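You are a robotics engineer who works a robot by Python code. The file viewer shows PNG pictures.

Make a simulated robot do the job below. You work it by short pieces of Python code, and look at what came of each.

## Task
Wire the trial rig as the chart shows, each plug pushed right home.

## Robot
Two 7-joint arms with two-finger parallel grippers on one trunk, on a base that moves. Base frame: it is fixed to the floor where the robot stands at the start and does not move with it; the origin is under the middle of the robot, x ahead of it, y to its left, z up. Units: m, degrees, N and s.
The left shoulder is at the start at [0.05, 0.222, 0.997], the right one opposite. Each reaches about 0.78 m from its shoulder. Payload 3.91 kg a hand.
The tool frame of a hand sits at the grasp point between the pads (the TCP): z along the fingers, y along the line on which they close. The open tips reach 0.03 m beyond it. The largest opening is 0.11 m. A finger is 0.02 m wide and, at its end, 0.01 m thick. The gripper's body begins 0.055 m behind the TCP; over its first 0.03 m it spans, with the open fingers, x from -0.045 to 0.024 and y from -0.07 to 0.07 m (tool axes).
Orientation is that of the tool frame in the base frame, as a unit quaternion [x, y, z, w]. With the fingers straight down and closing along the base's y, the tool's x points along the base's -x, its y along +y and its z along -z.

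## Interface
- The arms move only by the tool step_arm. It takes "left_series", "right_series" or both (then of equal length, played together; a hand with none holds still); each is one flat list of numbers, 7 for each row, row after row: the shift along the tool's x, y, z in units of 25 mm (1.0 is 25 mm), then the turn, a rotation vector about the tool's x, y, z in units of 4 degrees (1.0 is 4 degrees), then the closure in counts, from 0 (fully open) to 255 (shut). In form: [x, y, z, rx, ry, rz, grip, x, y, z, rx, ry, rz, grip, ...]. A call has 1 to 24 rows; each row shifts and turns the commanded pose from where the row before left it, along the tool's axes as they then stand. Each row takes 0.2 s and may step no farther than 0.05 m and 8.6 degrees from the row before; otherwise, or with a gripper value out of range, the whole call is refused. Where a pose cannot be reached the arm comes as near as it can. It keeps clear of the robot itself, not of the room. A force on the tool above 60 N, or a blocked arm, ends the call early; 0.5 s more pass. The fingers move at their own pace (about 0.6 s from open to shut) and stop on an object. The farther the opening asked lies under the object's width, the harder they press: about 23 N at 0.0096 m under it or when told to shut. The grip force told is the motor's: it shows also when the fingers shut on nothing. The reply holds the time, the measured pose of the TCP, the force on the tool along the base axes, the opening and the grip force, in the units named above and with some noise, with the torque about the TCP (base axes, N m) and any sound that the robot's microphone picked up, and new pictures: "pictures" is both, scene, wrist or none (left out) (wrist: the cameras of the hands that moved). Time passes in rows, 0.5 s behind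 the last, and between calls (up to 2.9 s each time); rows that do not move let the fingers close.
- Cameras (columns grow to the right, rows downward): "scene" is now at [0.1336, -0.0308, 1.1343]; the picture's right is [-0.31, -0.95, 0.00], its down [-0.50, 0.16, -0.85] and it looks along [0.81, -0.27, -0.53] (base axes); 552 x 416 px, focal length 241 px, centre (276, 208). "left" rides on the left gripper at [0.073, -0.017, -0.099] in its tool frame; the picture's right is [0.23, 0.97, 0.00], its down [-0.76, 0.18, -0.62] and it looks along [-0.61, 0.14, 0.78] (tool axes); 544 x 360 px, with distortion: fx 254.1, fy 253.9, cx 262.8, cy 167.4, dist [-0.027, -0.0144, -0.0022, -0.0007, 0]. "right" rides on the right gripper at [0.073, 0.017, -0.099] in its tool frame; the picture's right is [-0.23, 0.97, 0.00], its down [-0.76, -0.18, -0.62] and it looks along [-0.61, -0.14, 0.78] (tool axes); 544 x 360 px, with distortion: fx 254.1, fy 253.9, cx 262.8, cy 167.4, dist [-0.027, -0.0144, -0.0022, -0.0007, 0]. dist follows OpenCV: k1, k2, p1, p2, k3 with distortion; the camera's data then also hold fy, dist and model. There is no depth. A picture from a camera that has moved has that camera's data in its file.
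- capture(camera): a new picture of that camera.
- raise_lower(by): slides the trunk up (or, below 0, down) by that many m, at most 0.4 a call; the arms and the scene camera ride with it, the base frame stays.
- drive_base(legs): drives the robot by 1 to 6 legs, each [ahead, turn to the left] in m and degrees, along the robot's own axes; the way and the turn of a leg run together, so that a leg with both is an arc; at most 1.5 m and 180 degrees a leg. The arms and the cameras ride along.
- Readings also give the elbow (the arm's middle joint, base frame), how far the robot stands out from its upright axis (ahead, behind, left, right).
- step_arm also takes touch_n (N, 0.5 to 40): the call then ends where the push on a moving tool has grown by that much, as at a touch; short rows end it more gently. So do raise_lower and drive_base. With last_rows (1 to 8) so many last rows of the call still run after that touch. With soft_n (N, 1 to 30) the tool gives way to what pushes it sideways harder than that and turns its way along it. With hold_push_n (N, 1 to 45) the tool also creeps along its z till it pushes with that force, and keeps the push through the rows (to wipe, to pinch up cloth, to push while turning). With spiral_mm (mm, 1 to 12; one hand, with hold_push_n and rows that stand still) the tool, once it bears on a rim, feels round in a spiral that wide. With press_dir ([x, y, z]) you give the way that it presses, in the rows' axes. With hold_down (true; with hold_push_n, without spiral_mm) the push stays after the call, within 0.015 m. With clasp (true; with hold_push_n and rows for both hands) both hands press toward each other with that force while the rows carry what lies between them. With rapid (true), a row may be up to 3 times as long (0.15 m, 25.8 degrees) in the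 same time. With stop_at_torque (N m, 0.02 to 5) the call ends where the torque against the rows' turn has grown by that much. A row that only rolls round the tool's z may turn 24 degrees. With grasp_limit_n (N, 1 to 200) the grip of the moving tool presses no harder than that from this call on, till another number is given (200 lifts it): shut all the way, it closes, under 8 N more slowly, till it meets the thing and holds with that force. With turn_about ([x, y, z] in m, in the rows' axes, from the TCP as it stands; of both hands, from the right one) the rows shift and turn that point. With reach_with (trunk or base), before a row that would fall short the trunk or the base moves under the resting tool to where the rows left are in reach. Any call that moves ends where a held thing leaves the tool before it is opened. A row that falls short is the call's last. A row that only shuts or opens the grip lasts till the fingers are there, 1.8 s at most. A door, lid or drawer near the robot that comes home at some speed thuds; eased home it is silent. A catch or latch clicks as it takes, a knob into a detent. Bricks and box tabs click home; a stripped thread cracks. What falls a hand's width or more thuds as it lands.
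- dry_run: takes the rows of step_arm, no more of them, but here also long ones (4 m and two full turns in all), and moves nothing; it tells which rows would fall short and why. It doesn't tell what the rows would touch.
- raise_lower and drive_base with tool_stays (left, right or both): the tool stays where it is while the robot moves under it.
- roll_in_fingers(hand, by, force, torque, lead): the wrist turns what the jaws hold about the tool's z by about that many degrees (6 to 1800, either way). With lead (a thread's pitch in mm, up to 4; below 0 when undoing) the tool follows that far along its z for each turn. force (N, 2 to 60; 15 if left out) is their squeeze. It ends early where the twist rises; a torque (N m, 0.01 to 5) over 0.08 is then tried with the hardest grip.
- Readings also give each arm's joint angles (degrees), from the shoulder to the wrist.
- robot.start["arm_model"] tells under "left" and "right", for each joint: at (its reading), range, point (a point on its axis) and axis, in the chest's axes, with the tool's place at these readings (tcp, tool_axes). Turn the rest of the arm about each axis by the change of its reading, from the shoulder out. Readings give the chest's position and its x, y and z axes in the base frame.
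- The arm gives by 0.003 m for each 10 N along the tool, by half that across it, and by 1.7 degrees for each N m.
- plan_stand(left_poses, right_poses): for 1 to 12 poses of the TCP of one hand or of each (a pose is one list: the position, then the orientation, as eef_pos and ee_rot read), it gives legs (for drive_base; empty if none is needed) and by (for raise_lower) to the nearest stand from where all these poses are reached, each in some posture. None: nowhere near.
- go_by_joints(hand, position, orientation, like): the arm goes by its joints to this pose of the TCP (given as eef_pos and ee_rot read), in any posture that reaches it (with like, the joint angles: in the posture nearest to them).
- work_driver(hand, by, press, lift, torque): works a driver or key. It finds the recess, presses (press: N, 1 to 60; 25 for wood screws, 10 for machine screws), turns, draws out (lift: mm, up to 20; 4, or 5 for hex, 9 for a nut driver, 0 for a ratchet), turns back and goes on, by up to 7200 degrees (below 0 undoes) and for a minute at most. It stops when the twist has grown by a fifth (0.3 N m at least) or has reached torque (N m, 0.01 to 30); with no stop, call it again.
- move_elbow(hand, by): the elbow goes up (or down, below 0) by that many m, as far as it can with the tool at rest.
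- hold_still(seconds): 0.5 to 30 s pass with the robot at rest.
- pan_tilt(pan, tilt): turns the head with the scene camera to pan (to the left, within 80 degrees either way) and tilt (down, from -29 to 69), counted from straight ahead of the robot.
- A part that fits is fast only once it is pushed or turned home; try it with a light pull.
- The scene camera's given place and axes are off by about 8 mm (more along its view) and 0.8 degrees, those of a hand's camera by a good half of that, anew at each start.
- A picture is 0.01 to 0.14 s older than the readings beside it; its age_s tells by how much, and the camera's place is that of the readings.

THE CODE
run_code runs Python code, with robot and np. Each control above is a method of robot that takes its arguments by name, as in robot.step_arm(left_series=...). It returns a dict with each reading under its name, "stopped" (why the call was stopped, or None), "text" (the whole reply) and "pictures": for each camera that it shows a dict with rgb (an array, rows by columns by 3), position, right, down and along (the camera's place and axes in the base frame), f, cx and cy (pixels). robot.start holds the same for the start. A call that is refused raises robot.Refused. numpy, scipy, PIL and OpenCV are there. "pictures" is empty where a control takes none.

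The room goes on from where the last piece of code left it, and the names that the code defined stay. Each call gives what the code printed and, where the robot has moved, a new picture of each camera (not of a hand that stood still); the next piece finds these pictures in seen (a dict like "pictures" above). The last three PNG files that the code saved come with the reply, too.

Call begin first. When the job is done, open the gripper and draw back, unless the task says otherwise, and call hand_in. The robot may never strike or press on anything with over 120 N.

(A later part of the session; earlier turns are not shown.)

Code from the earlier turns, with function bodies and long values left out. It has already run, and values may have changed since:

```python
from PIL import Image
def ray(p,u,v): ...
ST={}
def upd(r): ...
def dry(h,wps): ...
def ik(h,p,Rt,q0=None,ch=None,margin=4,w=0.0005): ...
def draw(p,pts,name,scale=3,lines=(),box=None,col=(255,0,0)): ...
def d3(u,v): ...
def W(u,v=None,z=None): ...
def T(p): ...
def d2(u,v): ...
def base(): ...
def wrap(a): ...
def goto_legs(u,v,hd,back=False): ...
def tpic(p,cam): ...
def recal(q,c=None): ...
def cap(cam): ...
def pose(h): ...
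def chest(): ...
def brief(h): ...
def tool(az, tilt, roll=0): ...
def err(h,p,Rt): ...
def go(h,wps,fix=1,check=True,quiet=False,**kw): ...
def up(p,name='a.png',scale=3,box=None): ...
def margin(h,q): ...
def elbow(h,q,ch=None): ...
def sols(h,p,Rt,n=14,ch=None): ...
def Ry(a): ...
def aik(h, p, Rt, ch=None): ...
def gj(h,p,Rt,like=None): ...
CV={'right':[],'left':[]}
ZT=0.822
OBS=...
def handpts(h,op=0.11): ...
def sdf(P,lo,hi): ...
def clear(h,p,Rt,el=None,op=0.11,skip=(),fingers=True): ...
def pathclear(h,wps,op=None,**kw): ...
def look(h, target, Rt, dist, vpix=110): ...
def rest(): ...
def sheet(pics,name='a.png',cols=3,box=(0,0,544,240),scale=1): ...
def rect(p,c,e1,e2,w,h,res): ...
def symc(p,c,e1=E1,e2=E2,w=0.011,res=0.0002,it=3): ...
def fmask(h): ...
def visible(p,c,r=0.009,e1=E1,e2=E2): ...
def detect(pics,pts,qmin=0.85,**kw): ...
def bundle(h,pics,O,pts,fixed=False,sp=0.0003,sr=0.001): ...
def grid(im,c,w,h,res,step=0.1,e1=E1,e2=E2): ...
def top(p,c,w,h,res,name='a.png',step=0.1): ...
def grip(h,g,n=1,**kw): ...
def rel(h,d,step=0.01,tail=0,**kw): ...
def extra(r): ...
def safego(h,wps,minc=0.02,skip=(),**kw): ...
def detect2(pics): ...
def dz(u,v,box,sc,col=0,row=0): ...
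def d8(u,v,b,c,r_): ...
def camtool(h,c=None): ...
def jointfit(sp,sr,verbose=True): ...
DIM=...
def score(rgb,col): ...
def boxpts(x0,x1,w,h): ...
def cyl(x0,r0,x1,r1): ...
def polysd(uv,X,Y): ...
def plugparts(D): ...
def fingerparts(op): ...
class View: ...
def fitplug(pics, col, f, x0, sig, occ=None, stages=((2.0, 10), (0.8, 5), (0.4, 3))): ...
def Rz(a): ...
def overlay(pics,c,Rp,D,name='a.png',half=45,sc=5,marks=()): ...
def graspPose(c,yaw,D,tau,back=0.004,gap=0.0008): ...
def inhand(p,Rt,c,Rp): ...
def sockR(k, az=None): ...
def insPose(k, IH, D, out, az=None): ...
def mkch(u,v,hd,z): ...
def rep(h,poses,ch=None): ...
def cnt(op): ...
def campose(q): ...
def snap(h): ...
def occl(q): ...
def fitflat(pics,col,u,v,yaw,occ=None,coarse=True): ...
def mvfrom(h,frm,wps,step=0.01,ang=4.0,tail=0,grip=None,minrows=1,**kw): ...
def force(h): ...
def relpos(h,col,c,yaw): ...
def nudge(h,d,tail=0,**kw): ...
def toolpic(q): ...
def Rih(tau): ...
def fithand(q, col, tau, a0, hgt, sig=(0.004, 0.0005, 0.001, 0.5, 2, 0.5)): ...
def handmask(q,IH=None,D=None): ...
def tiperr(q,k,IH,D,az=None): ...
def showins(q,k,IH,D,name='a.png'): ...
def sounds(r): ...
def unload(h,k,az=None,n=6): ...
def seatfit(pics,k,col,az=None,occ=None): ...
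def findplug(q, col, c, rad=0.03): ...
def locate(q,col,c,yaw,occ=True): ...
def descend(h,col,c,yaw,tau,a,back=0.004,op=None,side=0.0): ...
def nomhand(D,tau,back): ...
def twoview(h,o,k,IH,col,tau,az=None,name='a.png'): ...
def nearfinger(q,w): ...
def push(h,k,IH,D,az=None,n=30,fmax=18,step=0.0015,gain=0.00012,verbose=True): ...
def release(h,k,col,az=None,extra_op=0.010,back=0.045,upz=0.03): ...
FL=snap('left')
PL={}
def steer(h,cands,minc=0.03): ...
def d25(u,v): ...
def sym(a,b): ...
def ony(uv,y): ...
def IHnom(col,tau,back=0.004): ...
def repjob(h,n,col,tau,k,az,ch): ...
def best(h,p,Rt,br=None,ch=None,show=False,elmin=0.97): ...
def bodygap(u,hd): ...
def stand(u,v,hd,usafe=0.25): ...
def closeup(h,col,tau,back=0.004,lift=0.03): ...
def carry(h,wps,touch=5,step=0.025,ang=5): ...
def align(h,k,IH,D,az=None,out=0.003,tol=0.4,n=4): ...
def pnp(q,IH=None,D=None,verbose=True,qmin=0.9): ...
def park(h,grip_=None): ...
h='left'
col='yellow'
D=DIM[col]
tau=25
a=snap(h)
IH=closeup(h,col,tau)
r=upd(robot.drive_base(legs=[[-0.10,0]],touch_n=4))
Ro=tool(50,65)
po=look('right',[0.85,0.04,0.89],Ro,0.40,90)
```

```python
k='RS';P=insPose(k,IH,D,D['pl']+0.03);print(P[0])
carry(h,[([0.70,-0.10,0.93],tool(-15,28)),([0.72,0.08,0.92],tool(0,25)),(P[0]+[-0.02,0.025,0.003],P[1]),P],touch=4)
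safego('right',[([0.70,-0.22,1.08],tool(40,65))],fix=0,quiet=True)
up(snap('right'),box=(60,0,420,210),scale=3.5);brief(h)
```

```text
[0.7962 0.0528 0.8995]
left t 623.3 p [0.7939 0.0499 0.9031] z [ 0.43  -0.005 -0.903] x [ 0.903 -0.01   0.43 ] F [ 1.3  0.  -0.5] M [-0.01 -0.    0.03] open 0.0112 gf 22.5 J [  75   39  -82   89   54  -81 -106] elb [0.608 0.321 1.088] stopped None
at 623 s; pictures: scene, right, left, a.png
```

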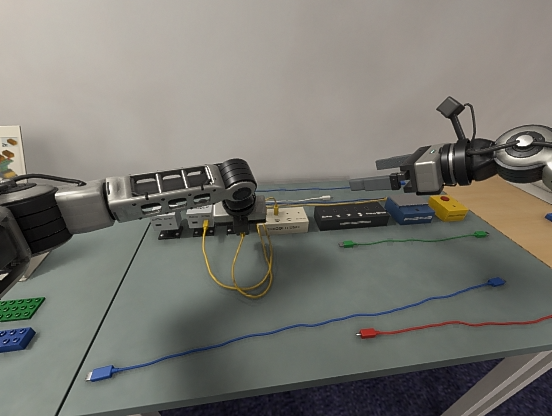

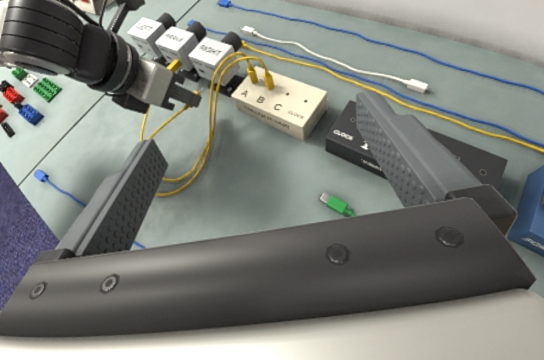

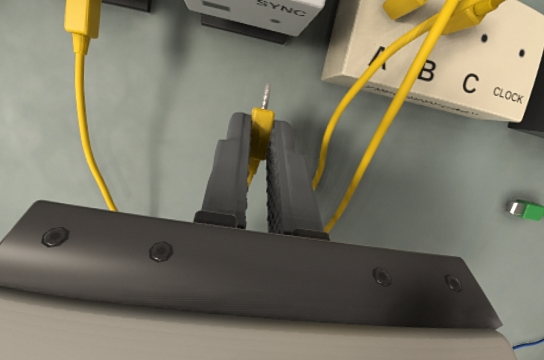

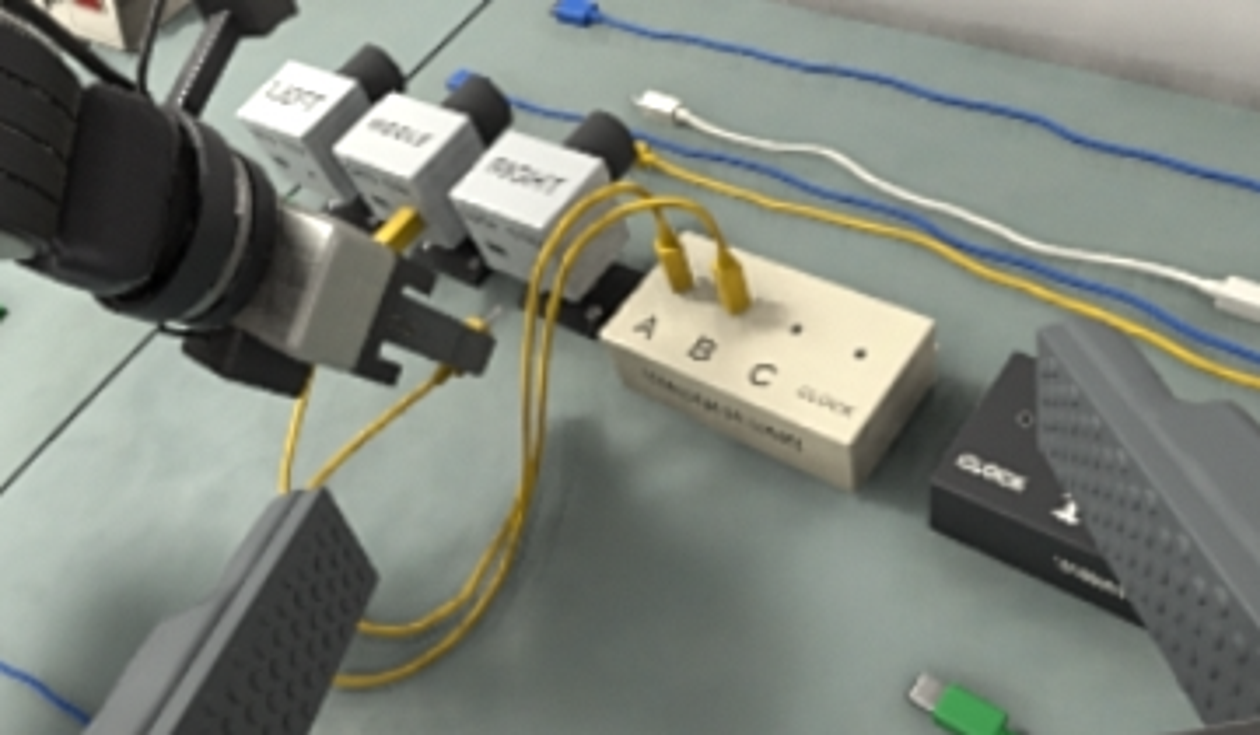

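```python
IH2,q,w=twoview(h,'right',k,IH,col,tau,name='b.png')
q=align(h,k,IH,D)
q,e,F,heard=push(h,k,IH,D);showins(q,k,IH,D);
```

```text
pnp ['RS', 'tC', 'tCLK'] shift mm [ 0.6  0.4 -0.2] res px 0.03
pnp: no sockets
two-view [-0.  -0.3  0.9] [ 0.  -0.2  0.1] 0.11
pnp ['tC', 'tCLK'] shift mm [ 0.5  1.3 -0.3] res px 0.1
align [[-31.6, -2.5, 3.6], [-3.1, 1.5, -0.2], [-2.4, 0.5, -0.3], [-2.4, 0.6, -0.3], [-2.9, 0.7, -0.5]] [ 0.2 -0.1 -0.1] F [-0.   0.4  0.2]
depth:force -2.2:-0 -0.5:-0 -0.0:-1 2.1:-0 1.9:2 3.1:3 6.3:3 7.2:4 7.7:5 8.1:8 8.8:9 9.7:12 11.4:9* 13.4:9 13.0:12 13.4:17 13.3:19 | F [-18.8   1.9   0.8] tip [13.3  0.  -0.1] ['heard: snap'] None
at 639 s; pictures: scene, left, b.png, a.png
```

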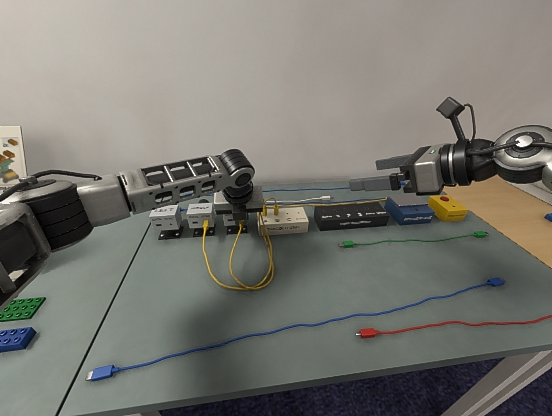

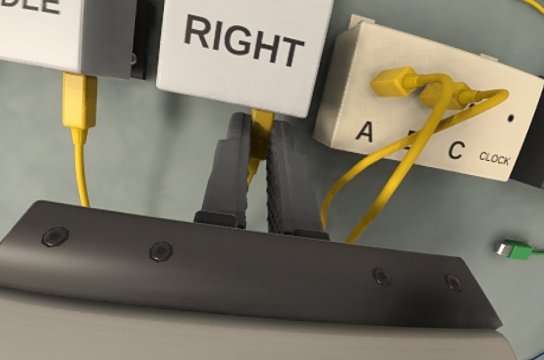

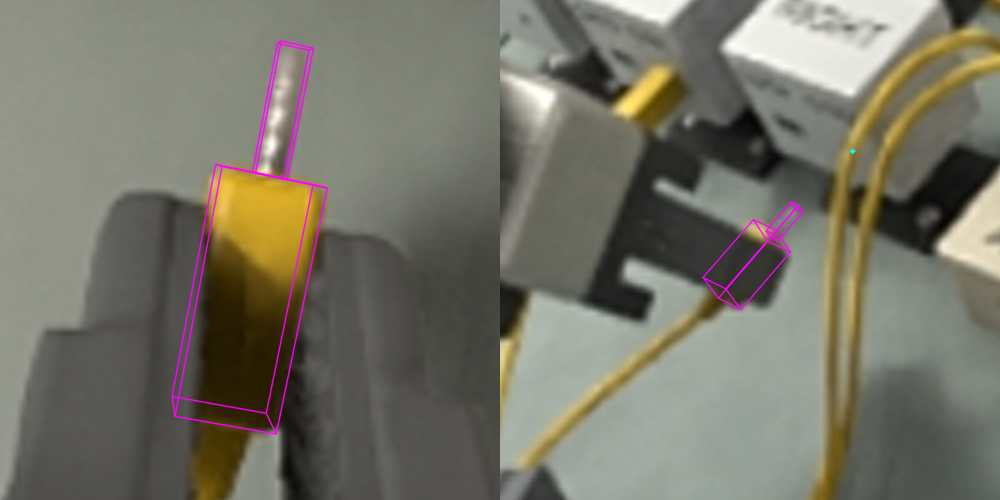

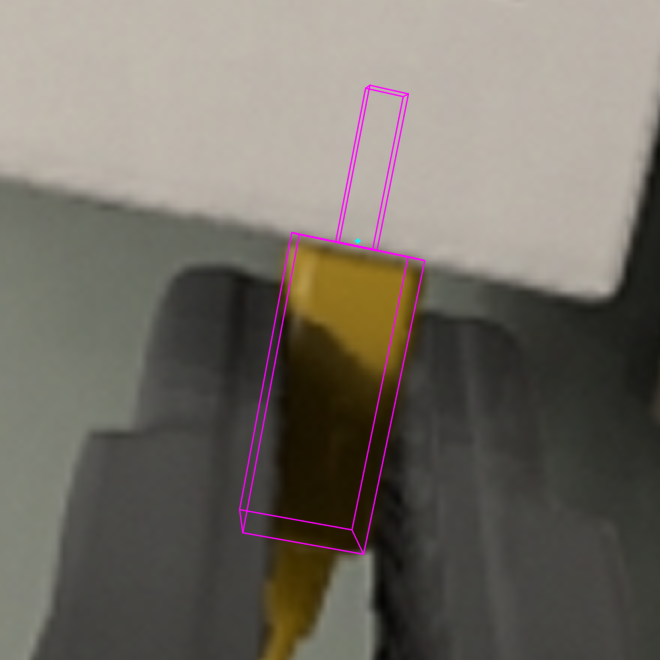

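```python
q=release(h,k,col)
overlay([q],*seatfit([q],k,col,occ=[occl(q)]),sc=5);
p0,R0=pose(h);carry(h,[(p0+[-0.03,0.04,0.08],R0)],touch=4)
park('left',0);park('right',0)
stand(0.29,-0.24,40)
upd(robot.pan_tilt(pan=-35,tilt=35))
def repjob2(h,c,y,col,tau,k,az,ch=None):
    PL['tmp']=(np.array(c),y,0);repjob(h,'tmp',col,tau,k,az,ch)
for z in (1.04,1.10):
    ch=mkch(*chest()[0][:2],base()[2],z)
    repjob('right','blu2R','blue',30,'r1',-90,ch);repjob('right','yel2R','yellow',45,'tC',-120,ch)
```

```text
unloaded [-0.8 -2.  -0.7]
pnp ['RD', 'tC', 'tCLK'] shift mm [0.8 0.1 0. ] res px 0.05
RS gap mm -0.06 [0.3 1.4] [ 6.   2.2 -0.5] e 0.139
last leg 0.069 took 1.3
stand [ 0.288 -0.228 43.7  ] chest [ 0.288 -0.228  1.152] []
blu2R clear (np.float64(0.0048), 'force') (np.float64(0.0048), 'force')
 pick:   [ 114   81 -125   58 -109   93  112] m22 elz1.05 d0.532  [ 114   81 -125   58   71  -93  -68] m22 elz1.05 d0.532
 lift:   none  none
 ins r1:   none  none
yel2R clear (np.float64(0.001), 'rec') (np.float64(0.001), 'rec')
 pick:   [ 111   69 -134   68 -108  100  130] m13 elz1.07 d0.508  [ 111   69 -134   68   72 -100  -50] m13 elz1.07 d0.508
 lift:   none  none
 ins tC:   [ 106   76 -110  112 -109   42 -151] m21 elz1.06 d0.360  [ 106   76 -110  112   71  -42   29] m32 elz1.06 d0.360
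blu2R clear (np.float64(0.0048), 'force') (np.float64(0.0048), 'force')
 pick:   [  90   80 -110   55 -106   85  115] m30 elz1.09 d0.538  [  90   80 -110   55   74  -85  -65] m30 elz1.09 d0.538
 lift:   none  none
 ins r1:   none  none
yel2R clear (np.float64(0.001), 'rec') (np.float64(0.001), 'rec')
 pick:   [  92   68 -119   64 -111   96  132] m19 elz1.10 d0.518  [  92   68 -119   64   69  -96  -48] m19 elz1.10 d0.518
 lift:   none  none
 ins tC:   [ 100   74 -116  110 -119   33 -144] m28 elz1.11 d0.367  [ 82  75 -95 110  61 -38  32] m34 elz1.09 d0.367
at 666 s; pictures: scene, right, left, a.png
```

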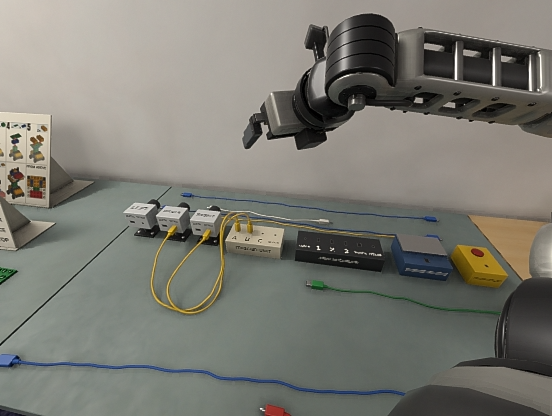

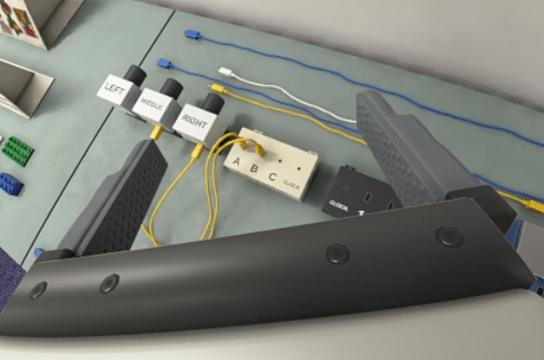

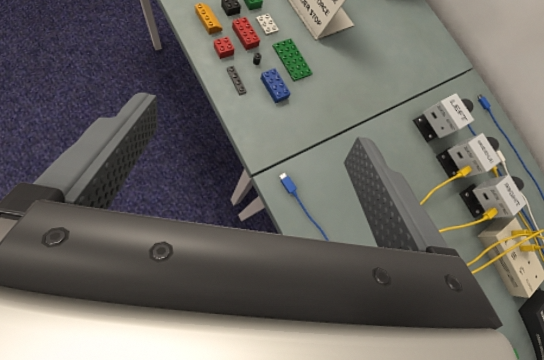

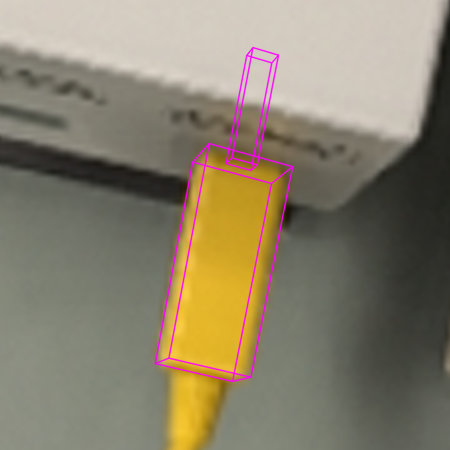

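```python
i1=top(CV['right'][7],[0.89,-0.50,0.864],0.2,0.075,0.0003,None,0.02)
i2=top(CV['left'][0],[0.89,-0.10,0.862],0.2,0.075,0.0003,None,0.02)
Image.fromarray(np.vstack([i1,i2])).save('a.png')
```

```text
at 666 s; pictures: a.png
```

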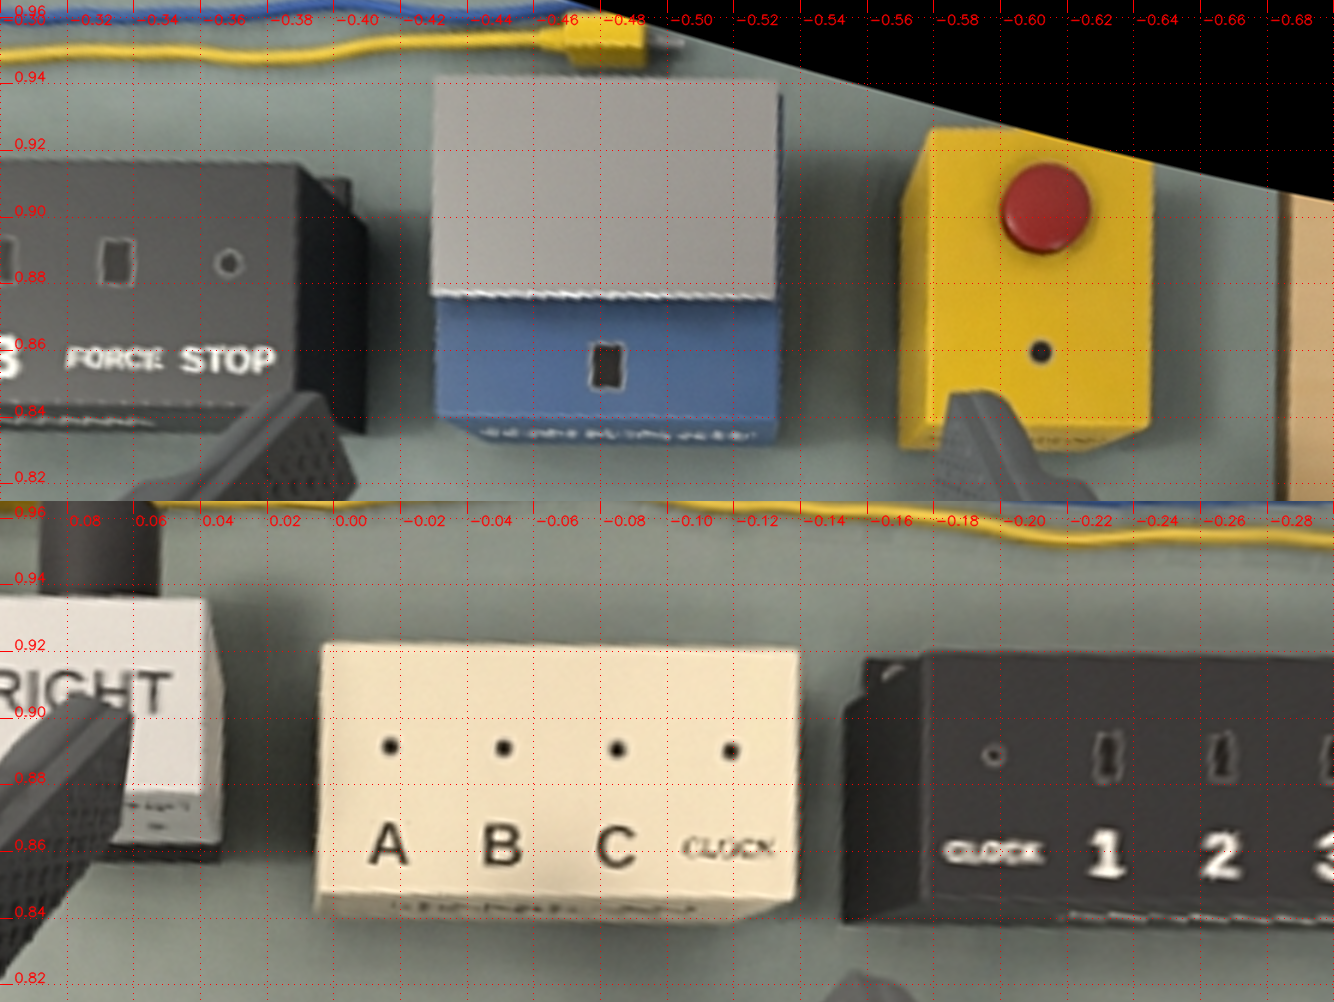

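```python
OBS.update(rec=([0.843,-0.389,ZT],[0.919,-0.176,0.863]),trig=([0.846,-0.14,ZT],[0.922,0.004,0.863]),force=([0.84,-0.533,ZT],[0.94,-0.43,0.872]),stop=([0.837,-0.645,ZT],[0.927,-0.578,0.877]),arch=([0.76,-0.07,ZT],[0.91,0.02,0.965]))
h='right';col='blue';D=DIM[col];tau=20;c,yaw,_=PL['blu2R']
safego(h,[([0.86,-0.40,1.10],tool(-20,45))],fix=0,quiet=True)
r=upd(robot.raise_lower(by=1.07-chest()[0][2]))
G=graspPose(c,yaw,D,tau)
safego(h,[([0.95,-0.52,0.97],tool(-70,30)),(G[0]+[0,0,0.035],G[1])],grip=cnt(0.032),fix=0,minc=0.015)
a=snap(h);c,yaw,e=locate(a,col,c,yaw);print(c,yaw,e);overlay([a],c,Rz(yaw),D);
rep(h,[('place',graspPose([1.035,-0.548,0],yaw,D,tau))]);print(clear(h,*G,op=0.032,skip=('table',)))
```

```text
Traceback (most recent call last):
  File "code98", line 7, in <module>
    safego(h,[([0.95,-0.52,0.97],tool(-70,30)),(G[0]+[0,0,0.035],G[1])],grip=cnt(0.032),fix=0,minc=0.015)
    ~~~~~~^^^^^^^^^^^^^^^^^^^^^^^^^^^^^^^^^^^^^^^^^^^^^^^^^^^^^^^^^^^^^^^^^^^^^^^^^^^^^^^^^^^^^^^^^^^^^^^
  File "code37", line 5, in safego
    if c[0]<min(minc,c0[0]-0.001): raise RuntimeError('clearance %s start %s'%(c,c0))
                                   ^^^^^^^^^^^^^^^^^^^^^^^^^^^^^^^^^^^^^^^^^^^^^^^^^^
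RuntimeError: clearance (np.float64(0.0094), 'force') start (np.float64(0.1192), 'force')
at 670 s; pictures: scene, right, left
```

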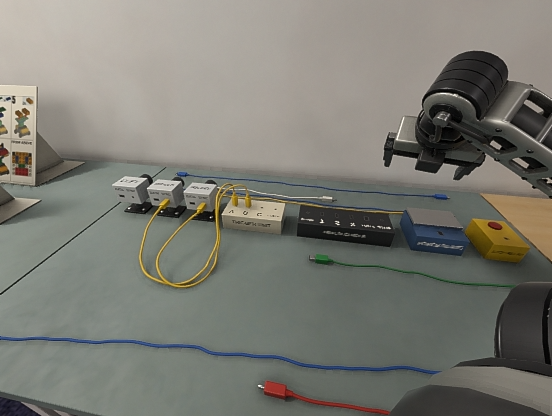

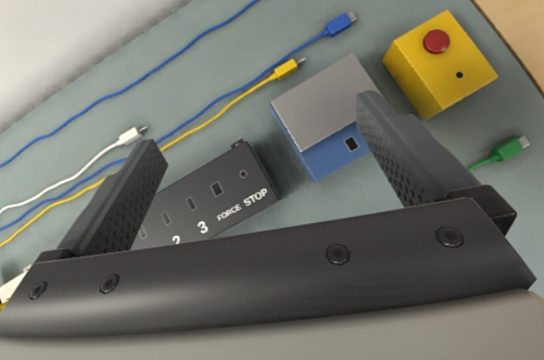

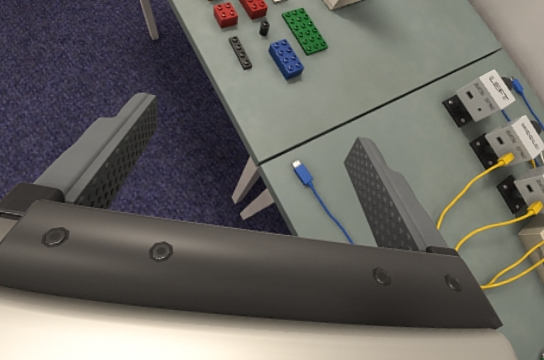

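```python
grip(h,cnt(0.032))
safego(h,[([0.95,-0.52,0.97],tool(-70,30)),(G[0]+[0,0,0.035],G[1])],fix=0,minc=0.015)
a=snap(h);c,yaw,e=locate(a,col,c,yaw);print(c,yaw,e);overlay([a],c,Rz(yaw),D);
rep(h,[('place',graspPose([1.035,-0.548,0],yaw,D,tau))]);print(clear(h,*G,op=0.032,skip=('table',)))
```

```text
right t 673.3 p [ 0.9985 -0.5504  0.8867] z [-0.011 -0.336 -0.942] x [-0.034 -0.941  0.337] F [-0.1 -0.2  0.6] M [0.02 0.01 0.  ] open 0.0314 gf 0.1 J [ 114   84 -120   54 -103   91  106] elb [ 0.715 -0.534  1.082] stopped None
[ 0.9953 -0.5598  0.826 ] -90.6684969652886 0.08699408161665599
place:   [  93   71 -111   33  -94   83   98] m31 elz1.07 d0.572  [  93   71 -111   33   86  -83  -82] m31 elz1.07 d0.572
(np.float64(0.0164), 'force')
at 673 s; pictures: scene, right, a.png
```

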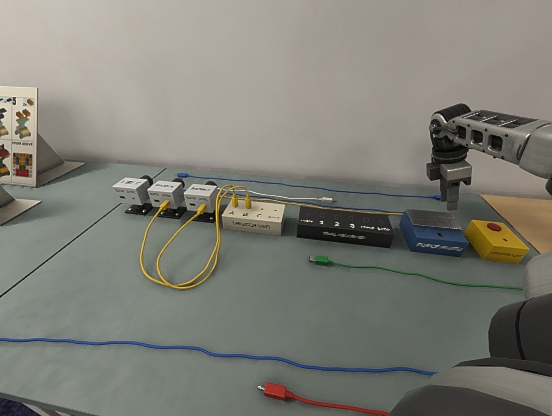

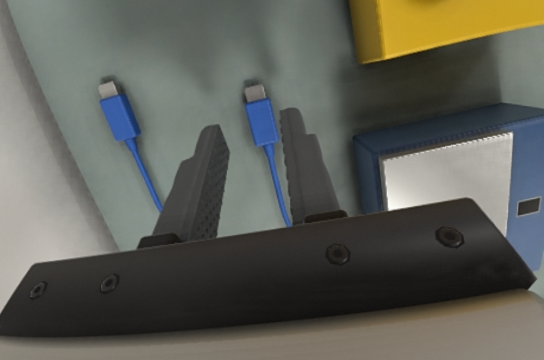

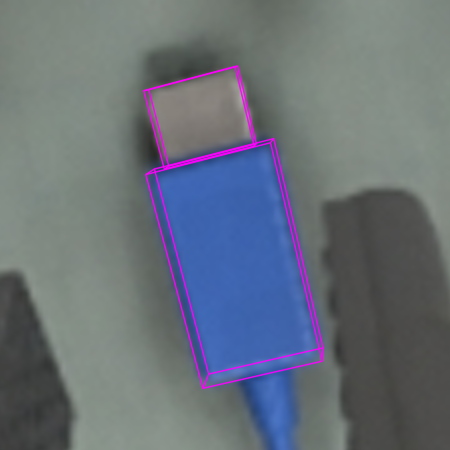

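```python
c,yaw=descend(h,col,c,yaw,tau,a)
IH=closeup(h,col,tau,lift=0.015)
def putdown(h,col,tau,c,yaw,op=0.014,lift=0.04):
    D=DIM[col];G=graspPose(c,yaw,D,tau,gap=0.006)
    carry(h,[(G[0]+[0,0,0.01],G[1]),G],touch=4)
    r=rel(h,[0,0,-0.010],step=0.001,touch_n=2.5,quiet=True);print('down',bool(r['stopped']),pose(h)[0])
    nudge(h,[0,0,0.0005]);grip(h,cnt(D['W']+op),2)
    rel(h,[0,0,lift],step=0.01,touch_n=4,tail=1,quiet=True)
putdown(h,col,tau,[1.035,-0.553,0],-90)
a=snap(h);PL['blu2R']=locate(a,col,[1.035,-0.553],-90);print(PL['blu2R'])
```

```text
touch True z-nominal mm -0.4 [ 0.2 -0.9  0.4]
plug [ 0.9951 -0.559   0.826 ] -90.4 0.08 corr [-0.4 -1.7  0. ]
open 0.0159 gf 23.2
None []
in hand [ 0.0081  0.0004 -0.0273 -0.0308  0.0156 -0.8294] nom 0.0081 -0.0276 e 0.067 open 0.0159
down True [ 1.0343 -0.5454  0.8511]
(array([ 1.0344, -0.5535,  0.826 ]), np.float64(-89.86191100607414), np.float64(0.08707705509420441))
at 689 s; pictures: scene, right, a.png
```

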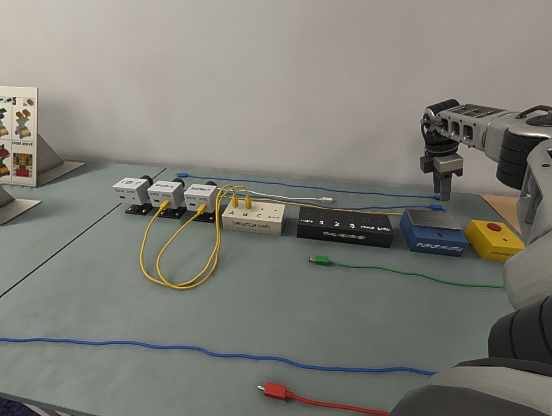

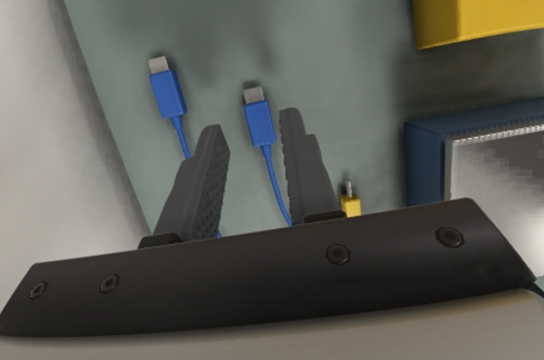

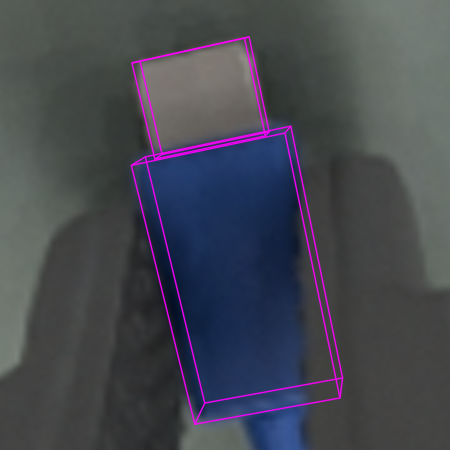

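```python
DIM['blue']['W']=0.016
col='yellow';D=DIM[col];c,yaw,_=PL['yel2R'];tau=20
G=graspPose(c,yaw,D,tau);grip(h,cnt(0.024))
print(clear(h,*G,op=0.024,skip=('table',)))
safego(h,[(G[0]+[0,0,0.045],G[1])],fix=0,minc=0.015)
a=snap(h);c,yaw,e=locate(a,col,c,yaw);print(c,yaw,e);top(a,[1.0,-0.48,ZT+0.004],0.08,0.06,0.0003,'a.png',0.02);
```

```text
(np.float64(0.0145), 'force')
right t 691.2 p [ 0.9804 -0.4675  0.9024] z [-0.004 -0.341 -0.94 ] x [-0.004 -0.94   0.341] F [-0.3 -0.2 -0.1] M [ 0.01 -0.04  0.02] open 0.0238 gf 0.1 J [ 113   82 -116   69 -103   98  119] elb [ 0.724 -0.526  1.088] stopped None
[ 0.9811 -0.4741  0.8275] -90.58136864460828 0.1424908371494433
at 691 s; pictures: scene, right, a.png
```

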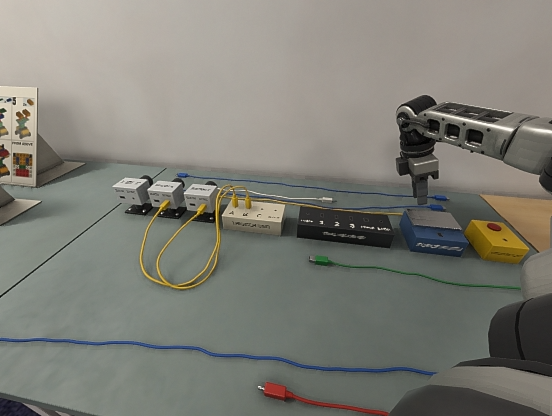

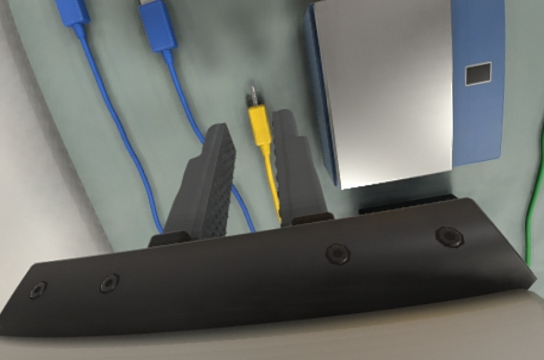

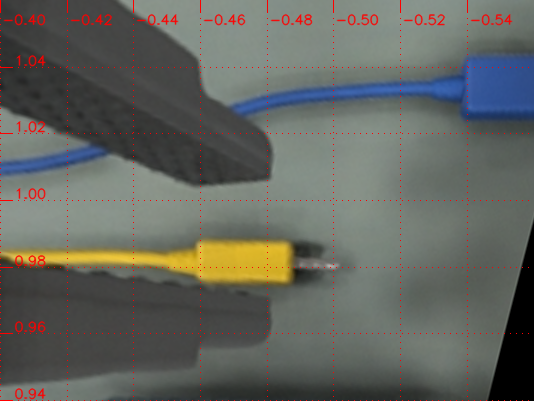

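```python
c,yaw=descend(h,col,c,yaw,tau,a)
IH=closeup(h,col,tau,lift=0.012)
putdown(h,col,tau,[0.999,-0.474,0],-92,op=0.011)
a=snap(h);PL['yel2R']=locate(a,col,[0.999,-0.474],-92);print(PL['yel2R'])
safego(h,[([0.96,-0.46,1.0],tool(-60,30)),([0.86,-0.40,1.08],tool(-20,45))],fix=0,minc=0.015)
```

```text
touch True z-nominal mm -0.4 [0.6 0.1 0.4]
plug [ 0.9804 -0.4739  0.8275] -90.8 0.11 corr [ 0.1 -0.3  0. ]
open 0.0108 gf 22.8
None []
in hand [ 0.0083  0.0002 -0.026  -0.0605 -0.0516 -1.0639] nom 0.0091 -0.0261 e 0.109 open 0.0108
down True [ 1.0005 -0.4662  0.8524]
(array([ 0.9998, -0.4731,  0.8275]), np.float64(-93.18461287130467), np.float64(0.09333083042553528))
right t 710.2 p [ 0.8587 -0.4005  1.0775] z [ 0.665 -0.234 -0.709] x [ 0.668 -0.237  0.705] F [-0.4 -0.2 -0.5] M [-0.02 -0.02  0.02] open 0.0221 gf 0.1 J [ 117  100  -82  129 -121  115   72] elb [ 0.662 -0.593  1.065] stopped None
at 710 s; pictures: scene, right, a.png
```

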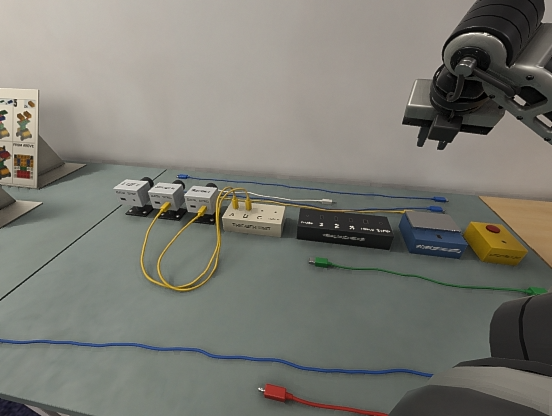

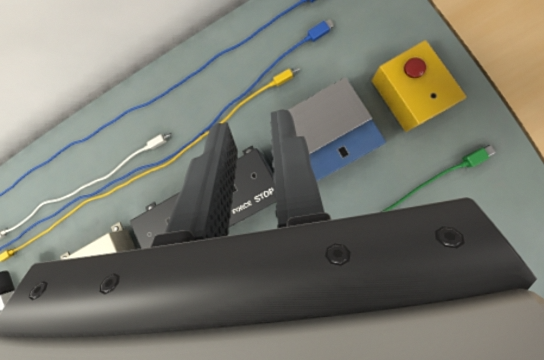

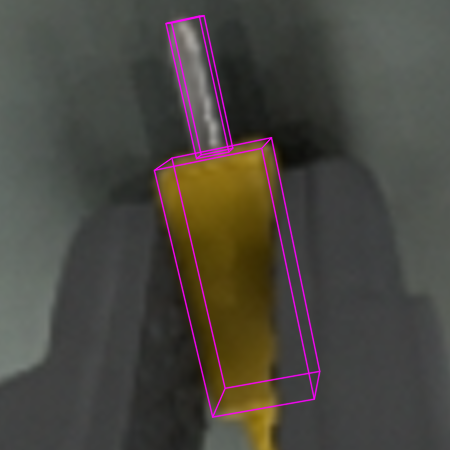

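```python
def flip(h,br=-1):
    if ST[h+'_joint angles'][5]*br>0 and ST[h+'_joint angles'][0]>0: return
    cp,cR=chest();hd=base()[2];sg=1 if h=='left' else -1
    p=cp+cR@np.array([0.52,sg*0.28,0.03]);p[2]=max(p[2],1.15);Rt=tool(hd+sg*15,65)
    gj(h,p,Rt,best(h,p,Rt,br,elmin=cp[2]-0.03,show=True)[0])
r=upd(robot.raise_lower(by=0.08))
flip('right')
tau=45;c,yaw,_=PL['yel2R'];G=graspPose(c,yaw,D,tau);print(clear(h,*G,op=0.022,skip=('table',)))
safego(h,[([0.88,-0.38,1.08],tool(-30,45))],fix=0,quiet=True)
r=upd(robot.raise_lower(by=1.10-chest()[0][2]))
safego(h,[([0.97,-0.44,0.95],tool(-80,45)),(G[0]+[0,0,0.035],G[1])],fix=0,minc=0.012)
a=snap(h);c,yaw,e=locate(a,col,c,yaw);print(c,yaw,e);overlay([a],c,Rz(yaw),D);
```

```text
[ 132.   59. -116.  121.   49.  -74.  -97.] [ 0.743 -0.441  1.264] 23.0 0.323
right t 716.5 p [ 0.8588 -0.0719  1.1881] z [ 0.796  0.435 -0.422] x [0.368 0.206 0.907] F [ 0.2 -0.3 -0.2] M [-0.    0.01 -0.01] open 0.0221 gf 0.1 J [ 135   58 -119  121   50  -72  -96] elb [ 0.739 -0.443  1.273] stopped None
(np.float64(0.0158), 'rec')
right t 722.8 p [ 0.9978 -0.4552  0.8842] z [-0.043 -0.706 -0.707] x [-0.047 -0.705  0.708] F [ 0.1  0.2 -0.2] M [-0.01 -0.03  0.01] open 0.0221 gf 0.2 J [ 104   64 -131   56   76  -97  -52] elb [ 0.764 -0.445  1.112] stopped None
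[ 0.9999 -0.4724  0.8275] -93.81993430022601 0.168871073048219
at 723 s; pictures: scene, right, left, a.png
```

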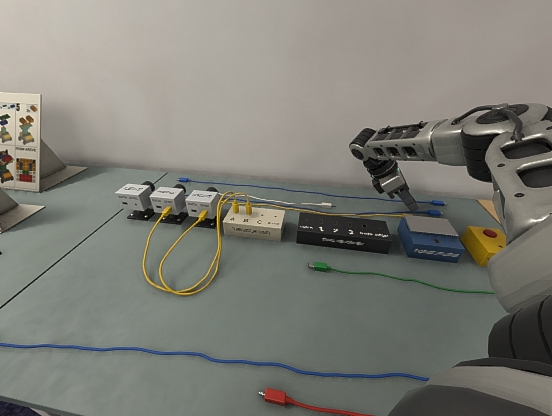

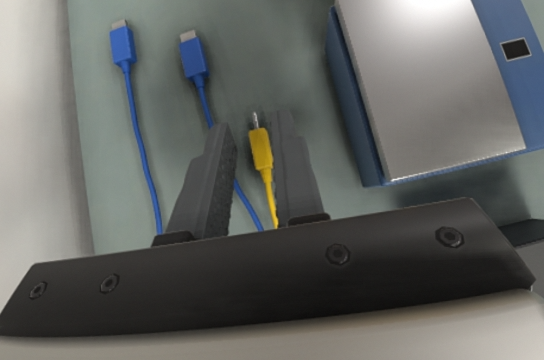

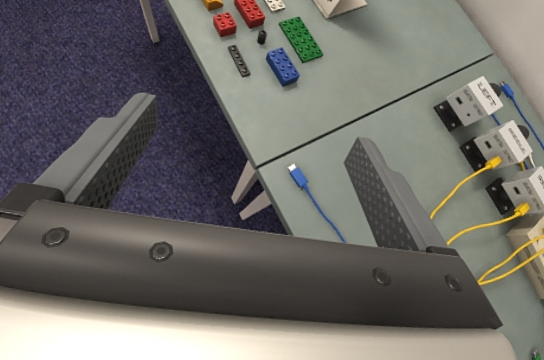

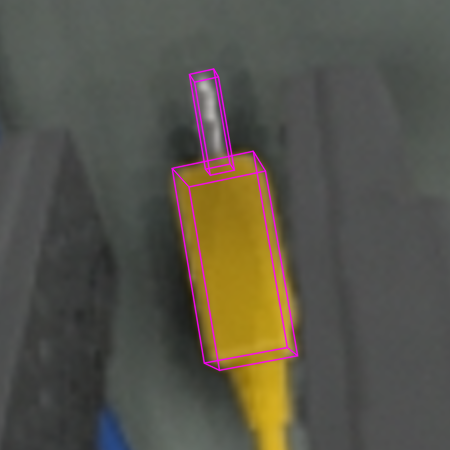

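```python
c,yaw=descend(h,col,c,yaw,tau,a)
IH=closeup(h,col,tau)
k='tC';az=-115
P=insPose(k,IH,D,D['pl']+0.02,az);p0,R0=pose(h)
wps=[(p0+[-0.01,0,0.06],R0),([0.92,-0.28,0.99],P[1]),(P[0]+[0,-0.04,0.03],P[1]),P]
print(pathclear(h,wps,skip=('arch',)))
carry(h,wps)
q=align(h,k,IH,D,az);showins(q,k,IH,D,'b.png');
```

```text
touch True z-nominal mm -0.3 [ 0.3  0.  -0.1]
plug [ 0.9999 -0.4728  0.8275] -93.6 0.18 corr [-1.5  1.1  0. ]
open 0.011 gf 23.0
None []
in hand [ 0.0179  0.0003 -0.0234 -0.0263 -0.0728  0.1498] nom 0.0169 -0.0232 e 0.074 open 0.011
(np.float64(0.0345), 'rec')
pnp ['tC', 'tCLK'] shift mm [ 0.4 -1.5 -0.5] res px 0.08
align [[-17.8, 2.4, 0.3], [-3.7, 0.0, -1.3], [-4.0, 0.2, -0.1]] [ 0.1  0.  -0.4] F [-0.1 -0.4 -0.5]
at 753 s; pictures: scene, right, a.png, b.png
```

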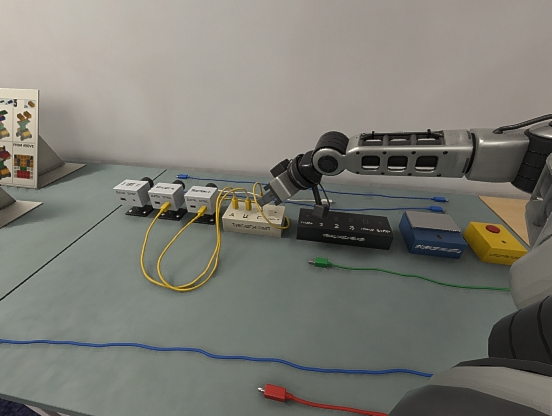

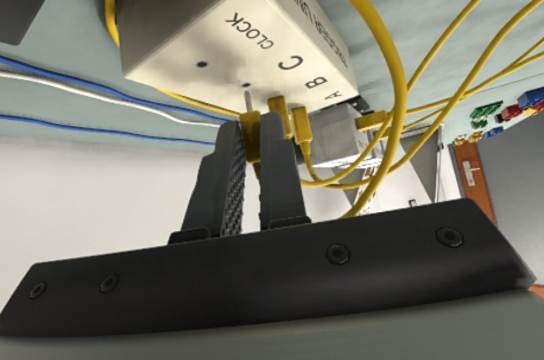

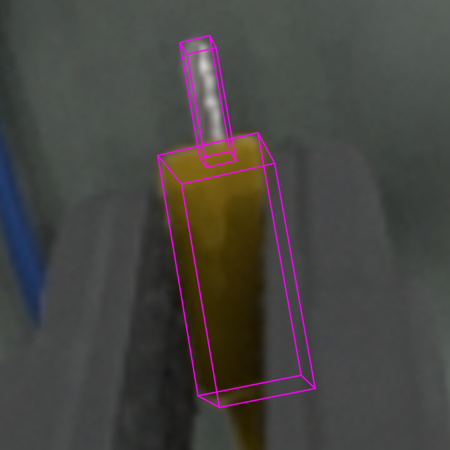

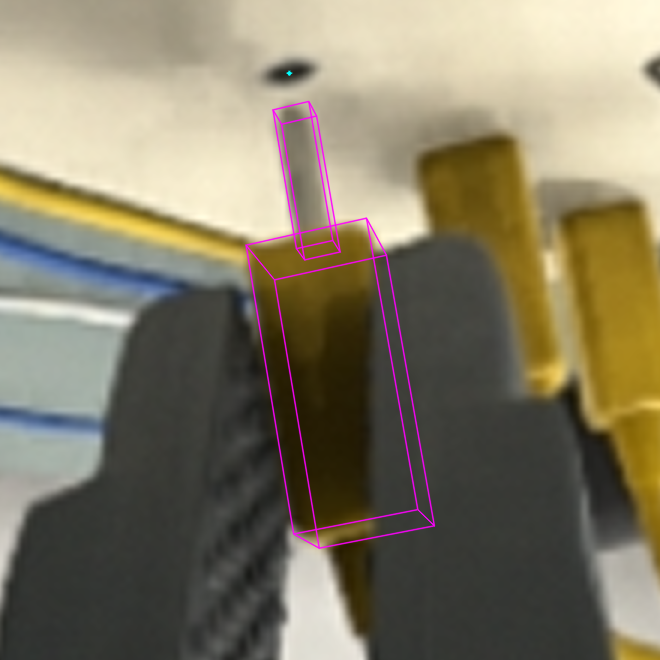

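```python
def plugin(h,k,col,IH,az=None,**kw):
    D=DIM[col];q,e,F,heard=push(h,k,IH,D,az)
    if F[0]>-15 or e[0]<D['pl']*1000-2.5 or not heard:
        showins(q,k,IH,D);raise RuntimeError('not sure it is home')
    q=release(h,k,col,az,**kw)
    overlay([q],*seatfit([q],k,col,az,occ=[occl(q)]),sc=5)
plugin(h,k,col,IH,az)
```

```text
depth:force -3.6:1 -2.1:-0 0.3:-0 -0.1:1 0.6:1 2.2:2 3.5:4 6.2:2 7.2:4 6.9:5 7.0:7 7.5:9 8.7:10 8.0:11 11.3:10* 11.6:10 13.4:10 13.5:13 13.6:15 13.5:17 12.9:19 | F [-19.5   1.2   1.2] tip [12.9 -0.4 -2.1] ['heard: snap'] None
unloaded [-3.   0.7 -1.7]
pnp ['RD', 'rCLK', 'tCLK'] shift mm [-1.  -0.4 -1. ] res px 0.71
tC gap mm 0.38 [-0.5 -0.1] [0.  0.1 0.3] e 0.102
at 775 s; pictures: scene, right, a.png
```

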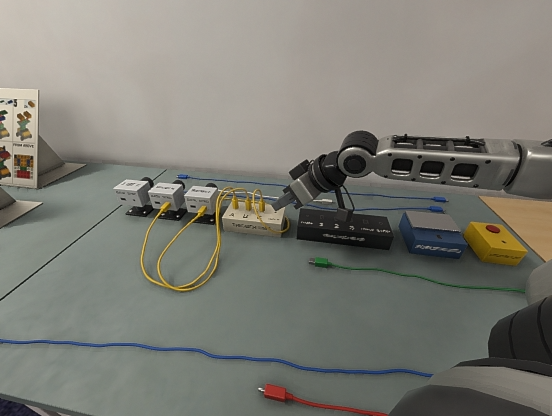

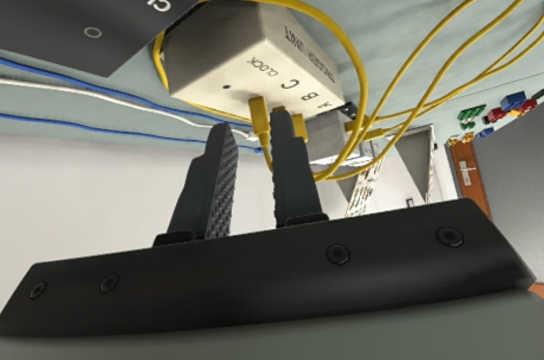

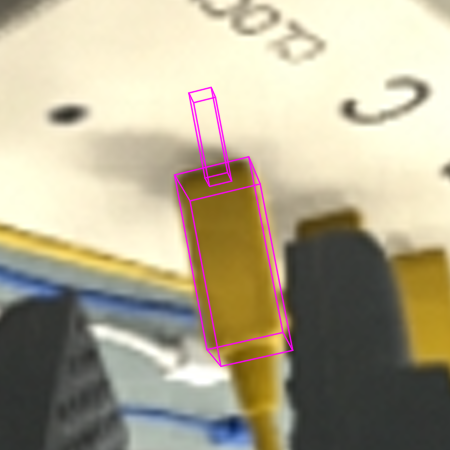

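```python
OBS['arch']=([0.78,-0.15,ZT],[0.91,0.02,0.965])
p0,R0=pose(h);carry(h,[(p0+[-0.01,-0.04,0.06],R0),(p0+[-0.01,-0.07,0.14],R0)],touch=4)
safego(h,[([0.88,-0.22,1.10],tool(-10,45)),([0.95,-0.05,1.09],tool(25,50))],fix=0,grip=0)
a=snap(h);top(a,[0.98,0.03,ZT+0.005],0.3,0.16,0.0004,'a.png',0.05);
```

```text
right t 788.0 p [ 0.9502 -0.0478  1.0909] z [ 0.695  0.315 -0.646] x [0.583 0.277 0.764] F [-0.4 -0.   0.4] M [-0.    0.03  0.01] open 0.1101 gf 0.1 J [ 109   52  -94   91   60  -75 -120] elb [ 0.766 -0.386  1.156] stopped None
at 788 s; pictures: scene, right, a.png
```

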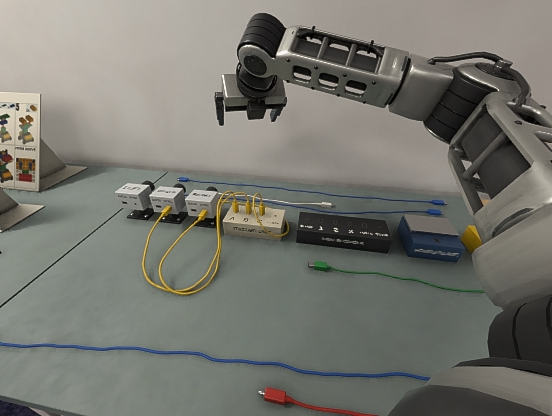

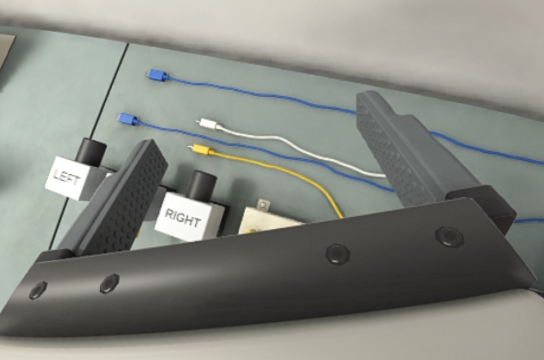

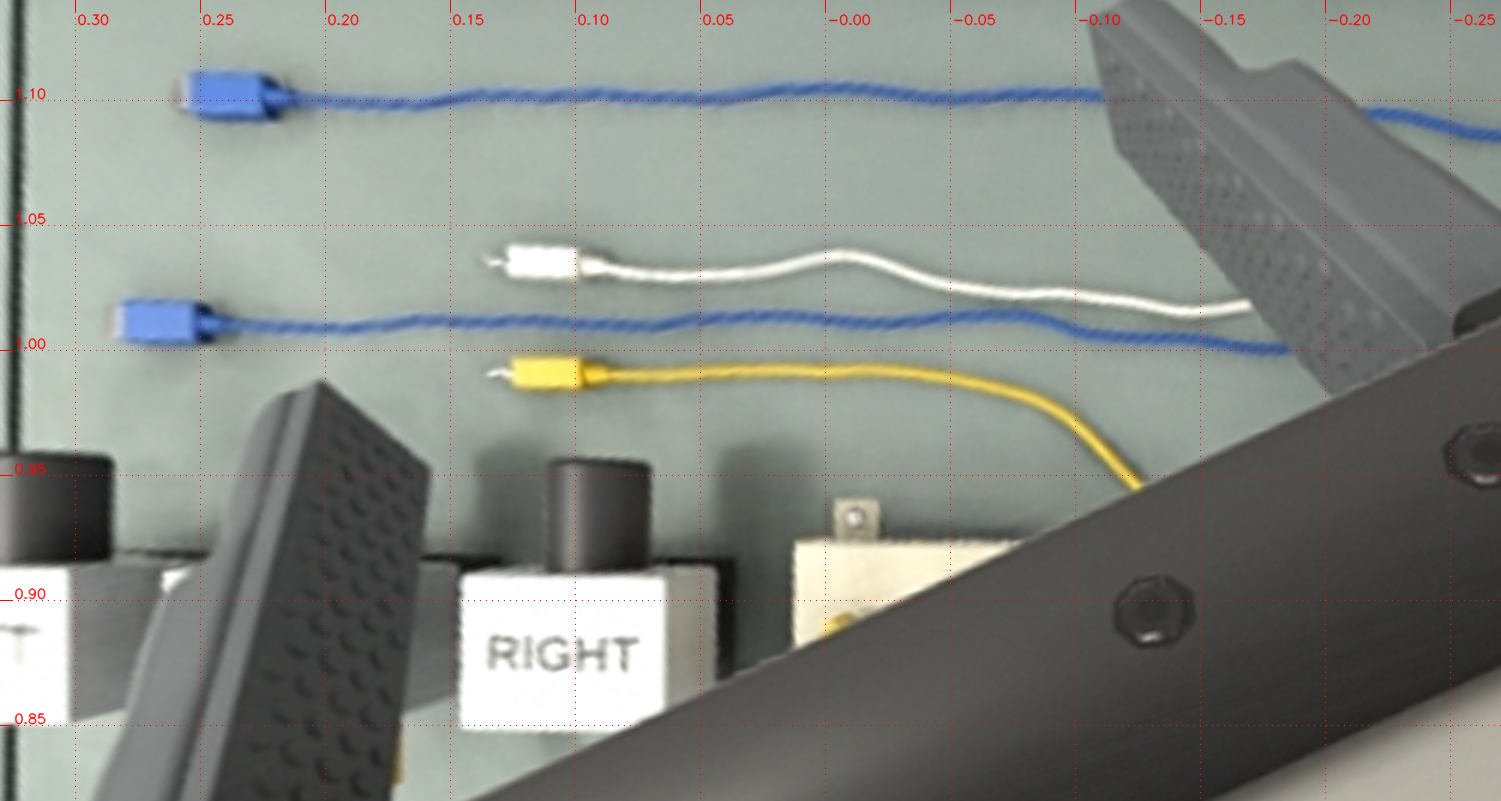

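```python
t=camtool('right')
for uv in((472,198),(37,259),(536,281)):
    o,d=ray(t,*uv);print(uv,o+d*(0.024-o[0])/d[0],o+d*(-0.055-o[2])/d[2])
i1=top(a,[0.92,0.07,0.882],0.06,0.07,0.0003,None,0.02);i2=top(FL,[0.92,0.07+0.095,0.882],0.06,0.07,0.0003,None,0.02)
i3=top(a,[0.92,0.07,0.906],0.06,0.07,0.0003,None,0.02);i4=top(CV['left'][4],[0.92,0.07,0.906],0.06,0.07,0.0003,None,0.02)
Image.fromarray(np.hstack([i1,i2,i3,i4])).save('a.png')
PL['yel2L']=locate(a,'yellow',[0.99,0.112],90);print(PL['yel2L'])
```

```text
(472, 198) [ 0.024   0.0535 -0.0583] [ 0.0198  0.0566 -0.055 ]
(37, 259) [ 0.024  -0.0509 -0.0566] [ 0.0221 -0.054  -0.055 ]
(536, 281) [ 0.024   0.0531 -0.0761] [-0.0321  0.094  -0.055 ]
(array([0.9904, 0.1063, 0.8275]), np.float64(89.77449601927046), np.float64(0.10667803422357874))
at 788 s; pictures: a.png
```

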